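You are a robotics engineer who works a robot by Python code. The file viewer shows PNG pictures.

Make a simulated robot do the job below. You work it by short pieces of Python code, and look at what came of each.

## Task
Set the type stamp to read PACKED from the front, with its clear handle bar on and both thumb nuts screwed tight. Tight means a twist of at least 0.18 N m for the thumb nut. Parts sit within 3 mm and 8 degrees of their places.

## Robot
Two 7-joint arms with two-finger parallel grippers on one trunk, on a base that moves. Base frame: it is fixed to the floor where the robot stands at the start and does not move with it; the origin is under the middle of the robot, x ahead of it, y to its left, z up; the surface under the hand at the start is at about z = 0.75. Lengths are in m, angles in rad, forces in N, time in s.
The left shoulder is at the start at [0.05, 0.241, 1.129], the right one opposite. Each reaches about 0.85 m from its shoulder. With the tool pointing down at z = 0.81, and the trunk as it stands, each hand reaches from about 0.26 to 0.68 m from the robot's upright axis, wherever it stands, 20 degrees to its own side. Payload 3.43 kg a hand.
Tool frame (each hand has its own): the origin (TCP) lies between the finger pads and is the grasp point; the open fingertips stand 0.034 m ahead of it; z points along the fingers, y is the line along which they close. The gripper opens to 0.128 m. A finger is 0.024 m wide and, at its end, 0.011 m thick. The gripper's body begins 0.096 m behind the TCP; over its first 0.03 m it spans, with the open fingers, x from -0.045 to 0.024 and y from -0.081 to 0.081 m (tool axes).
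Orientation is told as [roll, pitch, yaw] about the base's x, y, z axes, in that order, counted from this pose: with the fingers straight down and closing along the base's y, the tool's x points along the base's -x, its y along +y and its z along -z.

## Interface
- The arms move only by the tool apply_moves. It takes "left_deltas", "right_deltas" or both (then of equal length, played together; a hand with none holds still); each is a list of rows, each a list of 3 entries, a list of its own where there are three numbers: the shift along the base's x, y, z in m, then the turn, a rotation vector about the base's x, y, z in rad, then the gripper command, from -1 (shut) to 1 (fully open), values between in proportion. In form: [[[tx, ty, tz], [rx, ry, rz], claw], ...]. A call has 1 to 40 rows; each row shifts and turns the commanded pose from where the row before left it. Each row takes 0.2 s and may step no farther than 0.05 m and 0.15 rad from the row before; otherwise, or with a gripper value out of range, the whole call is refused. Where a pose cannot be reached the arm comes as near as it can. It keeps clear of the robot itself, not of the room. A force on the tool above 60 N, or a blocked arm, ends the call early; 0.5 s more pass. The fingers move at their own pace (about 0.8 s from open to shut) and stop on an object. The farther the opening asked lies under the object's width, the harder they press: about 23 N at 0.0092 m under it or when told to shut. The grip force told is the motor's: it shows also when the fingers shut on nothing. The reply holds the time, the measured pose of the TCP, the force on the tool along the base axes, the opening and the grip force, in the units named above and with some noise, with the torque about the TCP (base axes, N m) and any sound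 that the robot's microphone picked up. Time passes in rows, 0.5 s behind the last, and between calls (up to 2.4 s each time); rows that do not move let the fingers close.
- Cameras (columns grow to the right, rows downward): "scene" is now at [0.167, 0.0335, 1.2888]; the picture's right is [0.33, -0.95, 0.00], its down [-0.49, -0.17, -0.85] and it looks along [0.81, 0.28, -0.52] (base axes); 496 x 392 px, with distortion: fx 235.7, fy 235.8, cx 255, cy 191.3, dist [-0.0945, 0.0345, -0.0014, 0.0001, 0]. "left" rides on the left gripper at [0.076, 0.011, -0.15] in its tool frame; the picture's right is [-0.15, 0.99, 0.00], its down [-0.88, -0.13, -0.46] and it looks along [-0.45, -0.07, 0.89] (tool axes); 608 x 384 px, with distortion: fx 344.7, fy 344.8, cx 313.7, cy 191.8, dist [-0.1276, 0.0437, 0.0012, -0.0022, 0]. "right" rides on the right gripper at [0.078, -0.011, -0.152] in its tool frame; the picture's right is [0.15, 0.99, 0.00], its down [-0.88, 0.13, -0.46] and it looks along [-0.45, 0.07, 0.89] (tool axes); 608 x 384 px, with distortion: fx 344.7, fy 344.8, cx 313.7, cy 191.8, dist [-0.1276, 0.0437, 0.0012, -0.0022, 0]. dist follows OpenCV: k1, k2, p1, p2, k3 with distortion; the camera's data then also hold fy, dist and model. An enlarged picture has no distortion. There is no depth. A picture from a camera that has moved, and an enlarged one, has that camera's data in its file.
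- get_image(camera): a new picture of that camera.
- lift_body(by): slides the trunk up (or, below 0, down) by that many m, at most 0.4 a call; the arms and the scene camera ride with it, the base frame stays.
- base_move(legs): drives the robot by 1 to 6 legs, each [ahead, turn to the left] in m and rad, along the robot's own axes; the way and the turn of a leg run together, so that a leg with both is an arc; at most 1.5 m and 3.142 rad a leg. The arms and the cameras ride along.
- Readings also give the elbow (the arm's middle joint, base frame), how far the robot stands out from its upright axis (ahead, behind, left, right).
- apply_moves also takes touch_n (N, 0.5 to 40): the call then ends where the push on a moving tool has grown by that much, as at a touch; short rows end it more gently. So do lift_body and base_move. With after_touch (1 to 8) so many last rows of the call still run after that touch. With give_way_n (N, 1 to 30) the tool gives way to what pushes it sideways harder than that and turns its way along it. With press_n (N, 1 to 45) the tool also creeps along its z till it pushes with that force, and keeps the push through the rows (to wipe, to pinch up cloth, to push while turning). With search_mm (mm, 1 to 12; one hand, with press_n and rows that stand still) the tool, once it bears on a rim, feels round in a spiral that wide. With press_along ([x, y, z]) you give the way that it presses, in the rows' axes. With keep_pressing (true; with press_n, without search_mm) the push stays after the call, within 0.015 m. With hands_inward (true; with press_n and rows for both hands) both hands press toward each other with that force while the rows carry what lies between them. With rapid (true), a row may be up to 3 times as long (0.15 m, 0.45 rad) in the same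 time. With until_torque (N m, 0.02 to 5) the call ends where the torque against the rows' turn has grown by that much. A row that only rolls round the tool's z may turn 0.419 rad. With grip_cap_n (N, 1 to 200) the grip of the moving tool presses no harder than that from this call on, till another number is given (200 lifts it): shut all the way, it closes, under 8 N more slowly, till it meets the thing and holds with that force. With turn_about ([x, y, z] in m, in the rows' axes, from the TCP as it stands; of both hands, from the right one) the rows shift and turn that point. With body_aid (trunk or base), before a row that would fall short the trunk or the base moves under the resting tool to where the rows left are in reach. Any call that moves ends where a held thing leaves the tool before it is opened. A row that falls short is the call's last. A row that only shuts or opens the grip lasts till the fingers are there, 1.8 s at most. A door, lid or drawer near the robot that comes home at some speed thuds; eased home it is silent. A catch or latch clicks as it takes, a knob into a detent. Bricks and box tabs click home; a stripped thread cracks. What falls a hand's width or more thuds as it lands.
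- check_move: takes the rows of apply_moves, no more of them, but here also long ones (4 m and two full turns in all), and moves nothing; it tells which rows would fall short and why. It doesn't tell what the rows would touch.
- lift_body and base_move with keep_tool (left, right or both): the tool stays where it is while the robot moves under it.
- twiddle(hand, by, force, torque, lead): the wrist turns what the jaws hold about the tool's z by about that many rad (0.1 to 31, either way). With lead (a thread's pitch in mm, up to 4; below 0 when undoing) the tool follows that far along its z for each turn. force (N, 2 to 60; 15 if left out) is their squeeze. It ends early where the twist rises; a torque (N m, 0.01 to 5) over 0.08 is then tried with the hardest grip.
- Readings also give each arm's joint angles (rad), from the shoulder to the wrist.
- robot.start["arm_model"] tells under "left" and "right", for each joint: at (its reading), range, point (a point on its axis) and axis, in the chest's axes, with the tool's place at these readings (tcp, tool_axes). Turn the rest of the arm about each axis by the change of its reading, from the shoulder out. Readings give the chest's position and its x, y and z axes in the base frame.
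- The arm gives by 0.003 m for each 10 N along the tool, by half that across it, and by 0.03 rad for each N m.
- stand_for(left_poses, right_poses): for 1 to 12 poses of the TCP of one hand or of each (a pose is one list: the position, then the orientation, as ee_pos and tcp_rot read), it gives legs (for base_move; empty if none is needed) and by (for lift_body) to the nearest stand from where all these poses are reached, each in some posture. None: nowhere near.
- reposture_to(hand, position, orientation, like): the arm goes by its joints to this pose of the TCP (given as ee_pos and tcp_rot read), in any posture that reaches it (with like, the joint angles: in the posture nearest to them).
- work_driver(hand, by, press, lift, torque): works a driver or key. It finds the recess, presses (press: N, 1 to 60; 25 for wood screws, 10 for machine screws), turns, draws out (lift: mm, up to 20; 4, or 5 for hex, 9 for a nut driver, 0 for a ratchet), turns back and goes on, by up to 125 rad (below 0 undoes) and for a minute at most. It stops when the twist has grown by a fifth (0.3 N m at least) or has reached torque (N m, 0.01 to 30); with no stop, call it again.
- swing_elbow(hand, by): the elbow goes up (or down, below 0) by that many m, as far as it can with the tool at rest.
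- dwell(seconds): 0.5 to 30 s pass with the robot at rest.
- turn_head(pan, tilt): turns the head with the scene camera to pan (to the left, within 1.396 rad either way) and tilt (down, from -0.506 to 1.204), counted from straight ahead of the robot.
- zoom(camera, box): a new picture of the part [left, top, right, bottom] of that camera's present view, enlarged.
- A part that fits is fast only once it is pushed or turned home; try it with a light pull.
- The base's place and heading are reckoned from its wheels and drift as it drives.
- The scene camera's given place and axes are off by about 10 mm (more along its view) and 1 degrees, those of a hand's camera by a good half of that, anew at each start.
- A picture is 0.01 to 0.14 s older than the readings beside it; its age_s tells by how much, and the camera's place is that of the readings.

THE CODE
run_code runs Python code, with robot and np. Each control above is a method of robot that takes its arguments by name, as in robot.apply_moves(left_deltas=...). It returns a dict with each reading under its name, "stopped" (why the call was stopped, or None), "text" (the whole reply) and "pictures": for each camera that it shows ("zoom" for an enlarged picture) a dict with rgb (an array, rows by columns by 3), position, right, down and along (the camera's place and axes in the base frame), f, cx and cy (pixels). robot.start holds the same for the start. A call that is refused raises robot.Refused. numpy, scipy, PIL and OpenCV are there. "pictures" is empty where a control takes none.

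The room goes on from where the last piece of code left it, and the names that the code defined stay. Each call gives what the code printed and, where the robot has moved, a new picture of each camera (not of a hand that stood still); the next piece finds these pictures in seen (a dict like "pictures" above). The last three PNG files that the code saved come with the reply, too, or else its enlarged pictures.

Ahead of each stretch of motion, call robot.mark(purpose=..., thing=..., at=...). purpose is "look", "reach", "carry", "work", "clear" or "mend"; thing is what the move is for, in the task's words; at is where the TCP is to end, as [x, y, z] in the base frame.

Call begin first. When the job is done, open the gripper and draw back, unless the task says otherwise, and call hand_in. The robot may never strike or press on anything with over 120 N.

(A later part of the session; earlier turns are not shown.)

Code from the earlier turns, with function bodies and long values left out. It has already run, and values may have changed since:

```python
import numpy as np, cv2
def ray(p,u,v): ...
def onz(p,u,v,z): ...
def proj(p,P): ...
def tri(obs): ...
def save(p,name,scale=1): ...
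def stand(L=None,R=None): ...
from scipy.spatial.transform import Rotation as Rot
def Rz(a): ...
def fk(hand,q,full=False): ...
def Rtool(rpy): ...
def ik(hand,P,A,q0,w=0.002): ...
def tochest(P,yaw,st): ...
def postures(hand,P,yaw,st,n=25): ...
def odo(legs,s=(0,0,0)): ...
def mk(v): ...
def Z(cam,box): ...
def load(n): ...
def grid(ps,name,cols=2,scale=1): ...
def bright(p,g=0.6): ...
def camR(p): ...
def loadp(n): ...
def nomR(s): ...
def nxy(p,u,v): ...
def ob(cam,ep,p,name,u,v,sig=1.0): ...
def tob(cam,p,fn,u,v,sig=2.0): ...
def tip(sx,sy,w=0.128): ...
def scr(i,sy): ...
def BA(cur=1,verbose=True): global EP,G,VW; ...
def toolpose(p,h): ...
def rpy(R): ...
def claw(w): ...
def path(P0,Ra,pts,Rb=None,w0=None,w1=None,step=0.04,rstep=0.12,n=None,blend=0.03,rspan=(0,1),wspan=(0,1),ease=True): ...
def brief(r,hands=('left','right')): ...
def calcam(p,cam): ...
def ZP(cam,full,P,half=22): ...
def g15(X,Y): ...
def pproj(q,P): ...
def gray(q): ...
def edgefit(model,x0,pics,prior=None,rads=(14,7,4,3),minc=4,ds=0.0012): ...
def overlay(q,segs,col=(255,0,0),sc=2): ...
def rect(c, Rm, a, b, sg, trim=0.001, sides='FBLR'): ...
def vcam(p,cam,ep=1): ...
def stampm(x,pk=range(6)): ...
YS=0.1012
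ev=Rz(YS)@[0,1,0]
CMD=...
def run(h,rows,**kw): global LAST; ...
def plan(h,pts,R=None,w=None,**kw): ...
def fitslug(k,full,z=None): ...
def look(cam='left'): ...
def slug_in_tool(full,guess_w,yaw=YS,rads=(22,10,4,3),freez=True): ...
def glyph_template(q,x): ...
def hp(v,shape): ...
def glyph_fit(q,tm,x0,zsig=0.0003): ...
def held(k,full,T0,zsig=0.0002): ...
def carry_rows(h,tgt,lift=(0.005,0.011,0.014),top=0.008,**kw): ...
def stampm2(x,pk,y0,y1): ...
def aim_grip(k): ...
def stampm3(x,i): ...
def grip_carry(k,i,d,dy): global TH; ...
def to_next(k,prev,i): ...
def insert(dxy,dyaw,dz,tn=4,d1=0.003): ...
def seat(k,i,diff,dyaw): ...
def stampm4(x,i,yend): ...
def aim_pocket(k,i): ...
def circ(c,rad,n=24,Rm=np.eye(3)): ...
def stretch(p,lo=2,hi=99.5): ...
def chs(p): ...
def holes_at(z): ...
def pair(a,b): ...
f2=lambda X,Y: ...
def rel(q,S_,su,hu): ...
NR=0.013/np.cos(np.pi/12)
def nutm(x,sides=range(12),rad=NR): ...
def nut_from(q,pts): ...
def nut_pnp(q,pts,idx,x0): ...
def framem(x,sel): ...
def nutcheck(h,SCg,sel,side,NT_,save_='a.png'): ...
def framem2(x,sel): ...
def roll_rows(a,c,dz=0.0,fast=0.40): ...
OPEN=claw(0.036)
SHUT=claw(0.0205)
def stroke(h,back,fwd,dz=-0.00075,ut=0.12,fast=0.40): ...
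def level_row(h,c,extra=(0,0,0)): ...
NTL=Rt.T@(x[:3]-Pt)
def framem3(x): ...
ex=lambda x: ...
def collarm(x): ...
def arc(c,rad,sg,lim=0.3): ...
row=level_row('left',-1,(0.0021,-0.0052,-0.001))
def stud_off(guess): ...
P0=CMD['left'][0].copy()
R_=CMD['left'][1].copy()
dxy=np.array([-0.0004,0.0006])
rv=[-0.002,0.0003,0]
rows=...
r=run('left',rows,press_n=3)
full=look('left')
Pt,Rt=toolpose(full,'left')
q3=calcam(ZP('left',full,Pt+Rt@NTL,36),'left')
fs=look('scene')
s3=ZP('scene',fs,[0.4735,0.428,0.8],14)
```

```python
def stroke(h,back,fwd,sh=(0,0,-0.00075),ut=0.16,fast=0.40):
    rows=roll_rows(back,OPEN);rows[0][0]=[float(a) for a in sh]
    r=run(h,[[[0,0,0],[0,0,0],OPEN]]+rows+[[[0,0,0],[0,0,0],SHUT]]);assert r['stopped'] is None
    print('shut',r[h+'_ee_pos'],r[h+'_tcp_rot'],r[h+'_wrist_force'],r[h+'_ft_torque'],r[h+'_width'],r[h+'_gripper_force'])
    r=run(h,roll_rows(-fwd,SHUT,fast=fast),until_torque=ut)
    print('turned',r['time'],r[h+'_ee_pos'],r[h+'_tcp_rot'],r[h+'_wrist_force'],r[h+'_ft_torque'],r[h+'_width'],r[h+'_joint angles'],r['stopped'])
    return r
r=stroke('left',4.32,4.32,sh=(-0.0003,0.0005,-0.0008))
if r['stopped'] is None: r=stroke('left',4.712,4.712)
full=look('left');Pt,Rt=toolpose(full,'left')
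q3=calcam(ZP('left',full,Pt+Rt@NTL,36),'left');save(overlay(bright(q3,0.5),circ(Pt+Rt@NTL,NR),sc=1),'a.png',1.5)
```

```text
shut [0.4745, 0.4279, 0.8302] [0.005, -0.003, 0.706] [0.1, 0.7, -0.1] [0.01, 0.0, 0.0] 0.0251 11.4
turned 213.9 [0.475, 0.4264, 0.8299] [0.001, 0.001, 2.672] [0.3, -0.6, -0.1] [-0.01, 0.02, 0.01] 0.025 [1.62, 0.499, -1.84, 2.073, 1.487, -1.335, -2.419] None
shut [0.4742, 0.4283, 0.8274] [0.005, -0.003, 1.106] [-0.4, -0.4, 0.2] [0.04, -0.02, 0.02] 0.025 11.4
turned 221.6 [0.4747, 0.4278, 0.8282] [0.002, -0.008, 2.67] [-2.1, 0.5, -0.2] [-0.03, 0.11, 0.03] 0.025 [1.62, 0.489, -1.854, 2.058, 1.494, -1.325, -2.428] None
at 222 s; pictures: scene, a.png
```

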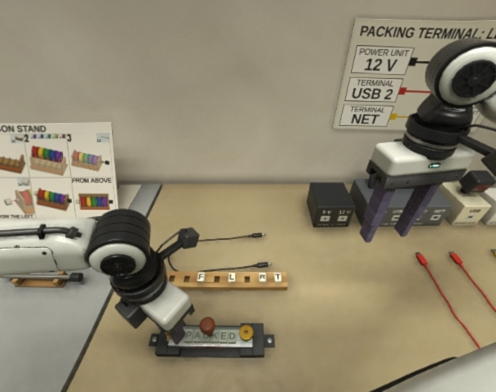

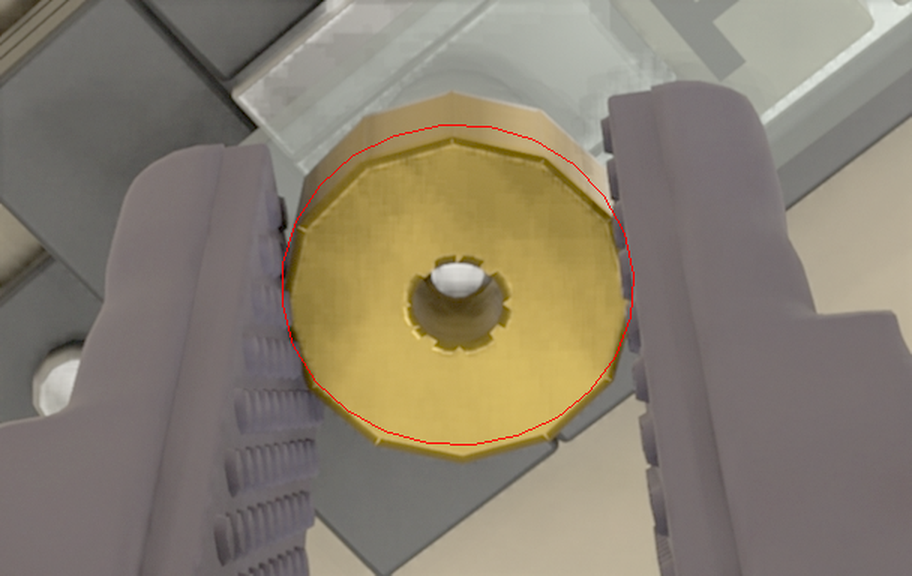

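```python
r=stroke('left',4.712,4.712,sh=(-0.0002,0.0001,-0.00075))
if r['stopped'] is None: r=stroke('left',4.712,4.712)
full=look('left');Pt,Rt=toolpose(full,'left')
q3=calcam(ZP('left',full,Pt+Rt@NTL,36),'left');save(overlay(bright(q3,0.5),circ(Pt+Rt@NTL,NR),sc=1),'a.png',1.5)
```

```text
shut [0.4755, 0.4278, 0.8277] [0.001, -0.005, 1.101] [0.8, -0.1, -0.2] [0.01, -0.01, 0.02] 0.0249 9.4
turned 229.4 [0.4758, 0.4276, 0.8275] [-0.002, -0.003, 2.674] [-0.7, -0.2, 0.1] [0.0, -0.03, -0.03] 0.025 [1.613, 0.492, -1.845, 2.065, 1.484, -1.333, -2.417] None
shut [0.4742, 0.4276, 0.8272] [0.001, -0.002, 1.106] [0.8, 0.4, 0.1] [0.0, 0.04, 0.03] 0.0249 9.1
turned 236.9 [0.4739, 0.4271, 0.827] [-0.007, -0.005, 2.672] [-0.7, -0.6, 0.2] [0.08, -0.03, 0.02] 0.025 [1.616, 0.492, -1.843, 2.068, 1.484, -1.337, -2.416] None
at 237 s; pictures: scene, a.png
```

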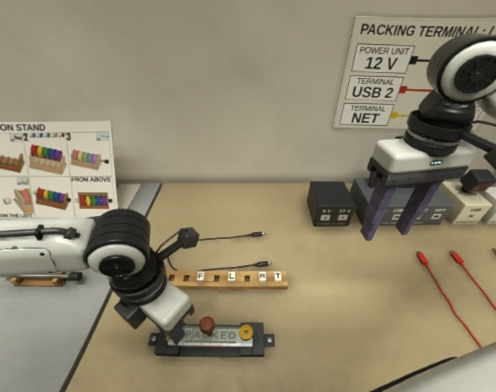

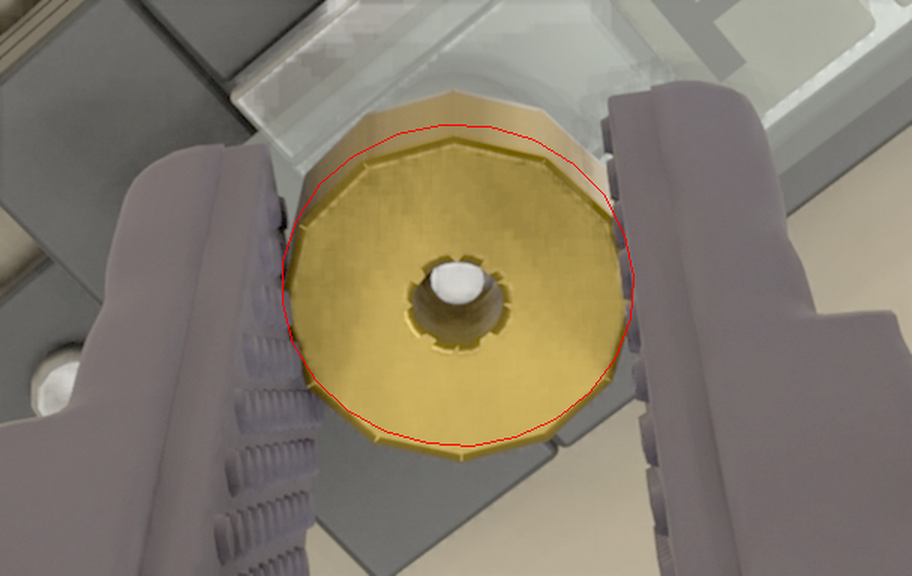

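```python
r=stroke('left',4.712,4.712,sh=(0,0,-0.0005),ut=0.13,fast=0.22)
full=look('left');Pt,Rt=toolpose(full,'left')
q3=calcam(ZP('left',full,Pt+Rt@NTL,36),'left');save(overlay(bright(q3,0.5),circ(Pt+Rt@NTL,NR),sc=1),'a.png',1.5)
```

```text
shut [0.4744, 0.4284, 0.8263] [0.003, -0.005, 1.104] [0.2, -0.3, 0.1] [0.0, -0.07, 0.05] 0.025 8.8
turned 245.8 [0.4745, 0.4281, 0.8261] [-0.001, -0.003, -2.704] [0.2, 0.5, 0.6] [0.06, 0.03, 0.01] 0.025 [1.592, 0.501, -1.824, 2.065, 1.473, -1.349, -1.517] stopped in row 20 (left hand): the torque grew by the amount asked; the commanded pose is now the measured one
at 246 s; pictures: scene, left, a.png
```

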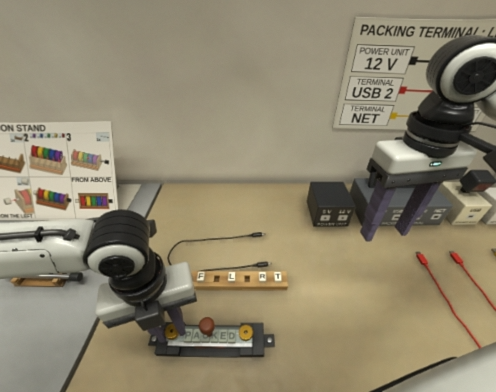

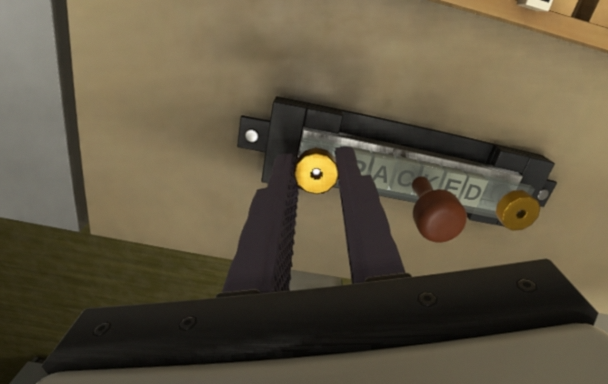

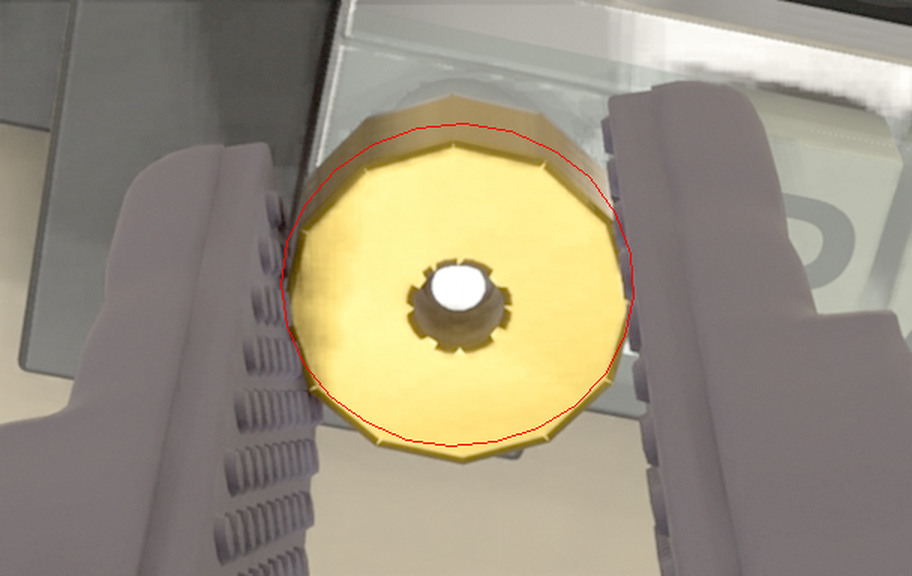

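```python
r=run('left',[[[0,0,0],[0,0,0],-1],[[0,0,0],[0,0,-0.04],-1]]);t=r['left_ft_torque'][2];print(r['left_tcp_rot'],r['left_ft_torque'],r['left_width'],r['left_gripper_force'])
for i in range(8):
    if t>=0.26: break
    r=run('left',[[[0,0,0],[0,0,-(0.06 if t<0.12 else 0.035)],-1]]);t=r['left_ft_torque'][2]
    print(i,r['left_tcp_rot'],r['left_ft_torque'],r['left_wrist_force'],r['left_width'],r['left_gripper_force'],r['stopped'])
brief(r,['left'])
```

```text
[0.001, 0.001, -2.742] [0.01, -0.08, 0.23] 0.0243 22.9
0 [-0.003, -0.007, -2.77] [0.09, -0.02, 0.29] [0.5, 0.0, 3.0] 0.0243 22.0 None
t 247.5 stopped None
left [0.4757, 0.428, 0.8252] [-0.003, -0.007, -2.77] F [0.5, 0.0, 3.0] T [0.09, -0.02, 0.29] w 0.0243 g 22.0 q [1.592, 0.499, -1.824, 2.059, 1.478, -1.351, -1.587]
["left joints allow a turn about the tool's z of: [1.396, -4.538]"] chest [0.1812, 0.2227, 1.1285]
at 247 s; pictures: scene, left
```

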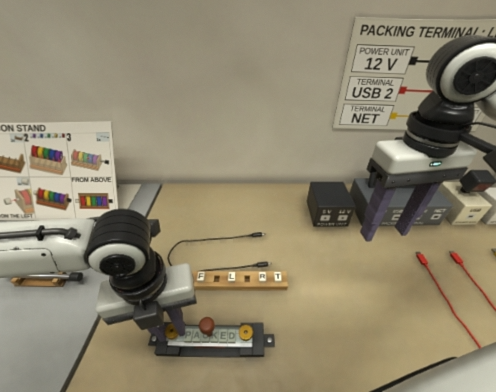

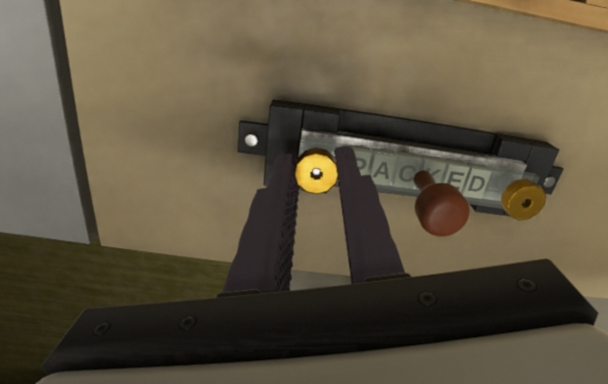

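```python
CMD['left'][0]=np.array(r['left_ee_pos']);CMD['left'][1]=Rtool([0,0,-2.78]);P0=CMD['left'][0].copy()
tgt=np.array([0.50,0.57,0.97])
robot.mark(purpose='clear',thing='second thumb nut',at=tgt.tolist())
r=run('left',[[[0,0,0],[0,0,0],claw(0.042)]])
rows=plan('left',[P0+[0,0,0.09],tgt],Rtool([0,0,-2.0]),w=0.128,wspan=(0.4,1),rspan=(0.25,1),step=0.04,blend=0.045)
t=robot.check_move(left_deltas=rows)['text'];print(t);assert 'every row' in t
r=run('left',rows);brief(r)
fs=look('scene');fl=look('left');fr=look('right')
grid([Z('scene',[145,305,280,365]),ZP('scene',fs,[0.4735,0.428,0.795],16),ZP('scene',fs,[0.4875,0.29,0.795],16),ZP('left',fl,[0.477,0.40,0.79],45),Z('right',[490,40,608,135]),Z('scene',[110,190,330,310])],'a.png',cols=3,scale=1.1)
```

```text
every row is in reach
t 250.8 stopped None
left [0.499, 0.5708, 0.9697] [0.002, -0.01, -2.002] F [0.2, 1.0, 0.2] T [-0.01, 0.01, 0.01] w 0.1277 g 0.1 q [1.854, 0.836, -1.672, 1.902, 1.792, -1.609, -1.326]
right [0.615, 0.0495, 0.991] [-0.006, 0.005, 0.246] F [0.5, -0.2, -0.9] T [0.05, 0.01, 0.02] w 0.0603 g 0.0 q [1.454, 1.29, -1.077, 2.19, 1.773, -1.906, 1.066]
["left joints allow a turn about the tool's z of: [1.571, -4.363]"] chest [0.1814, 0.2228, 1.1288]
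at 251 s; pictures: scene, left
```

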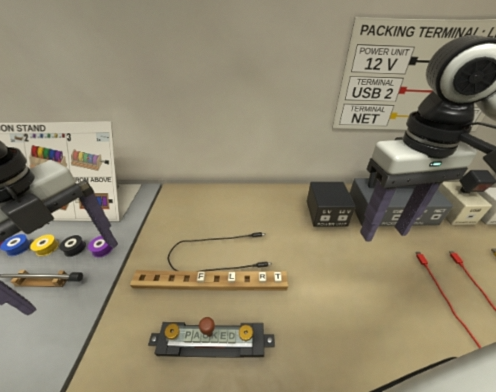

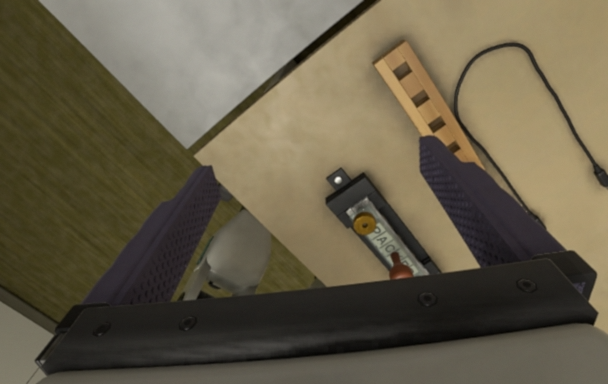

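View /workdir/runs/start0/a.png

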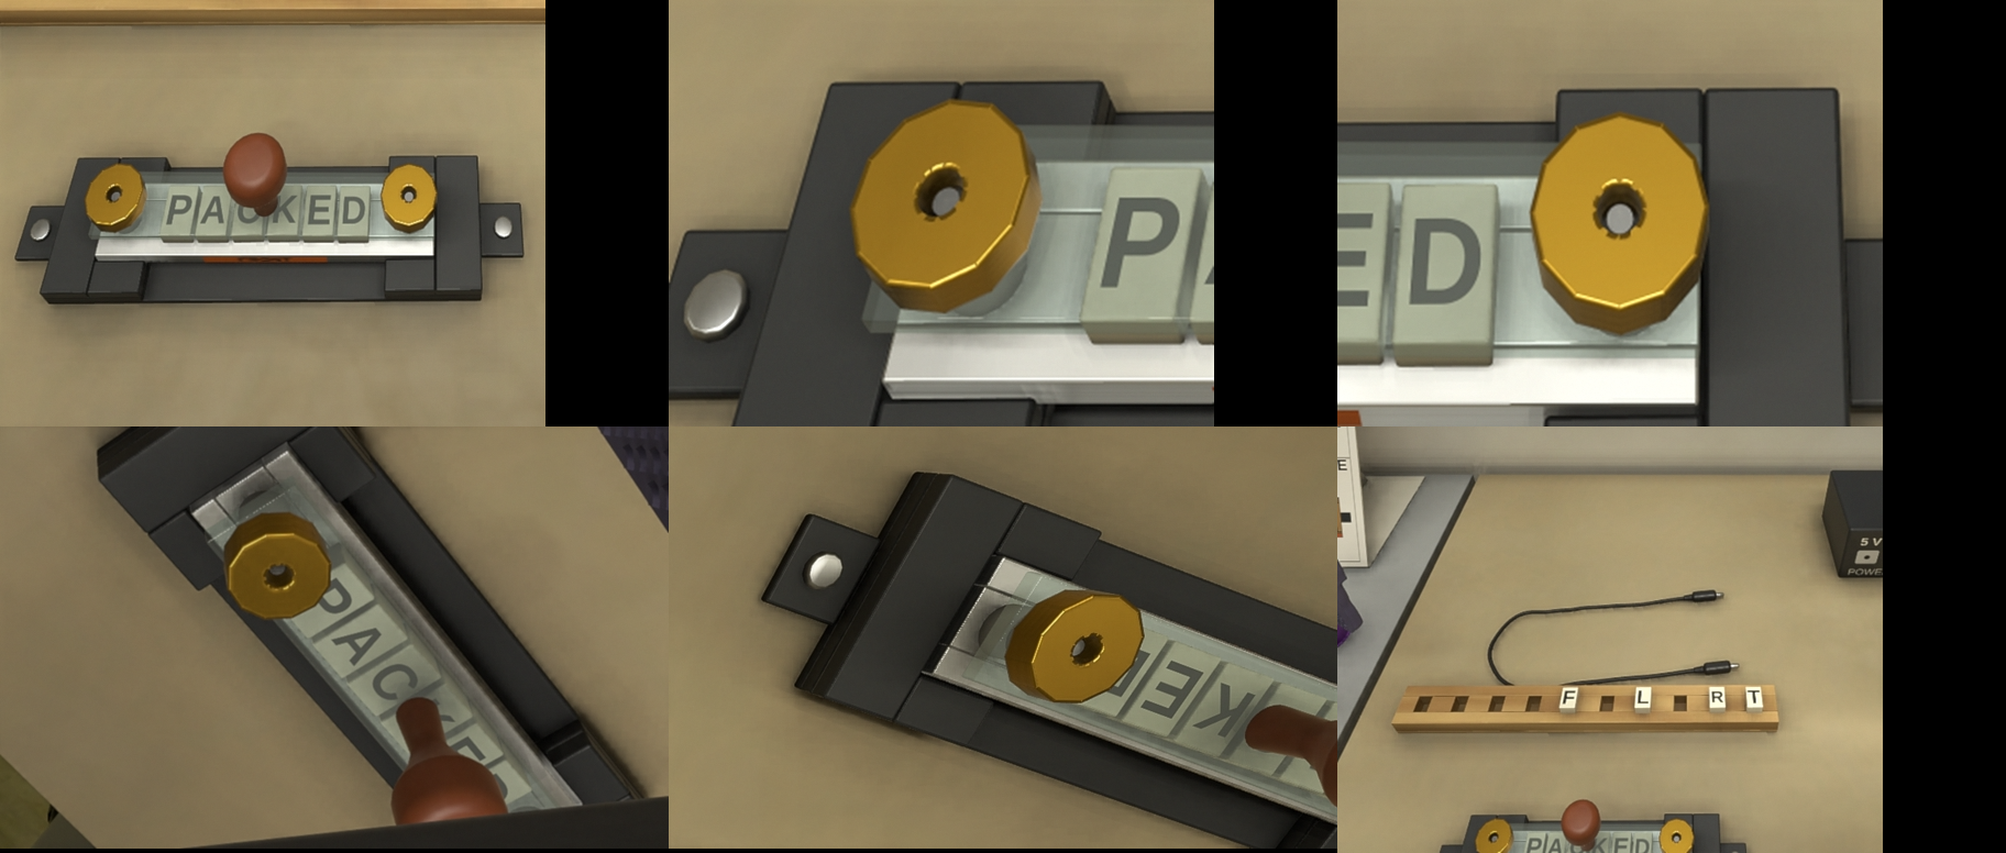

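Request:
hand_in()

```text
Handed in.
```

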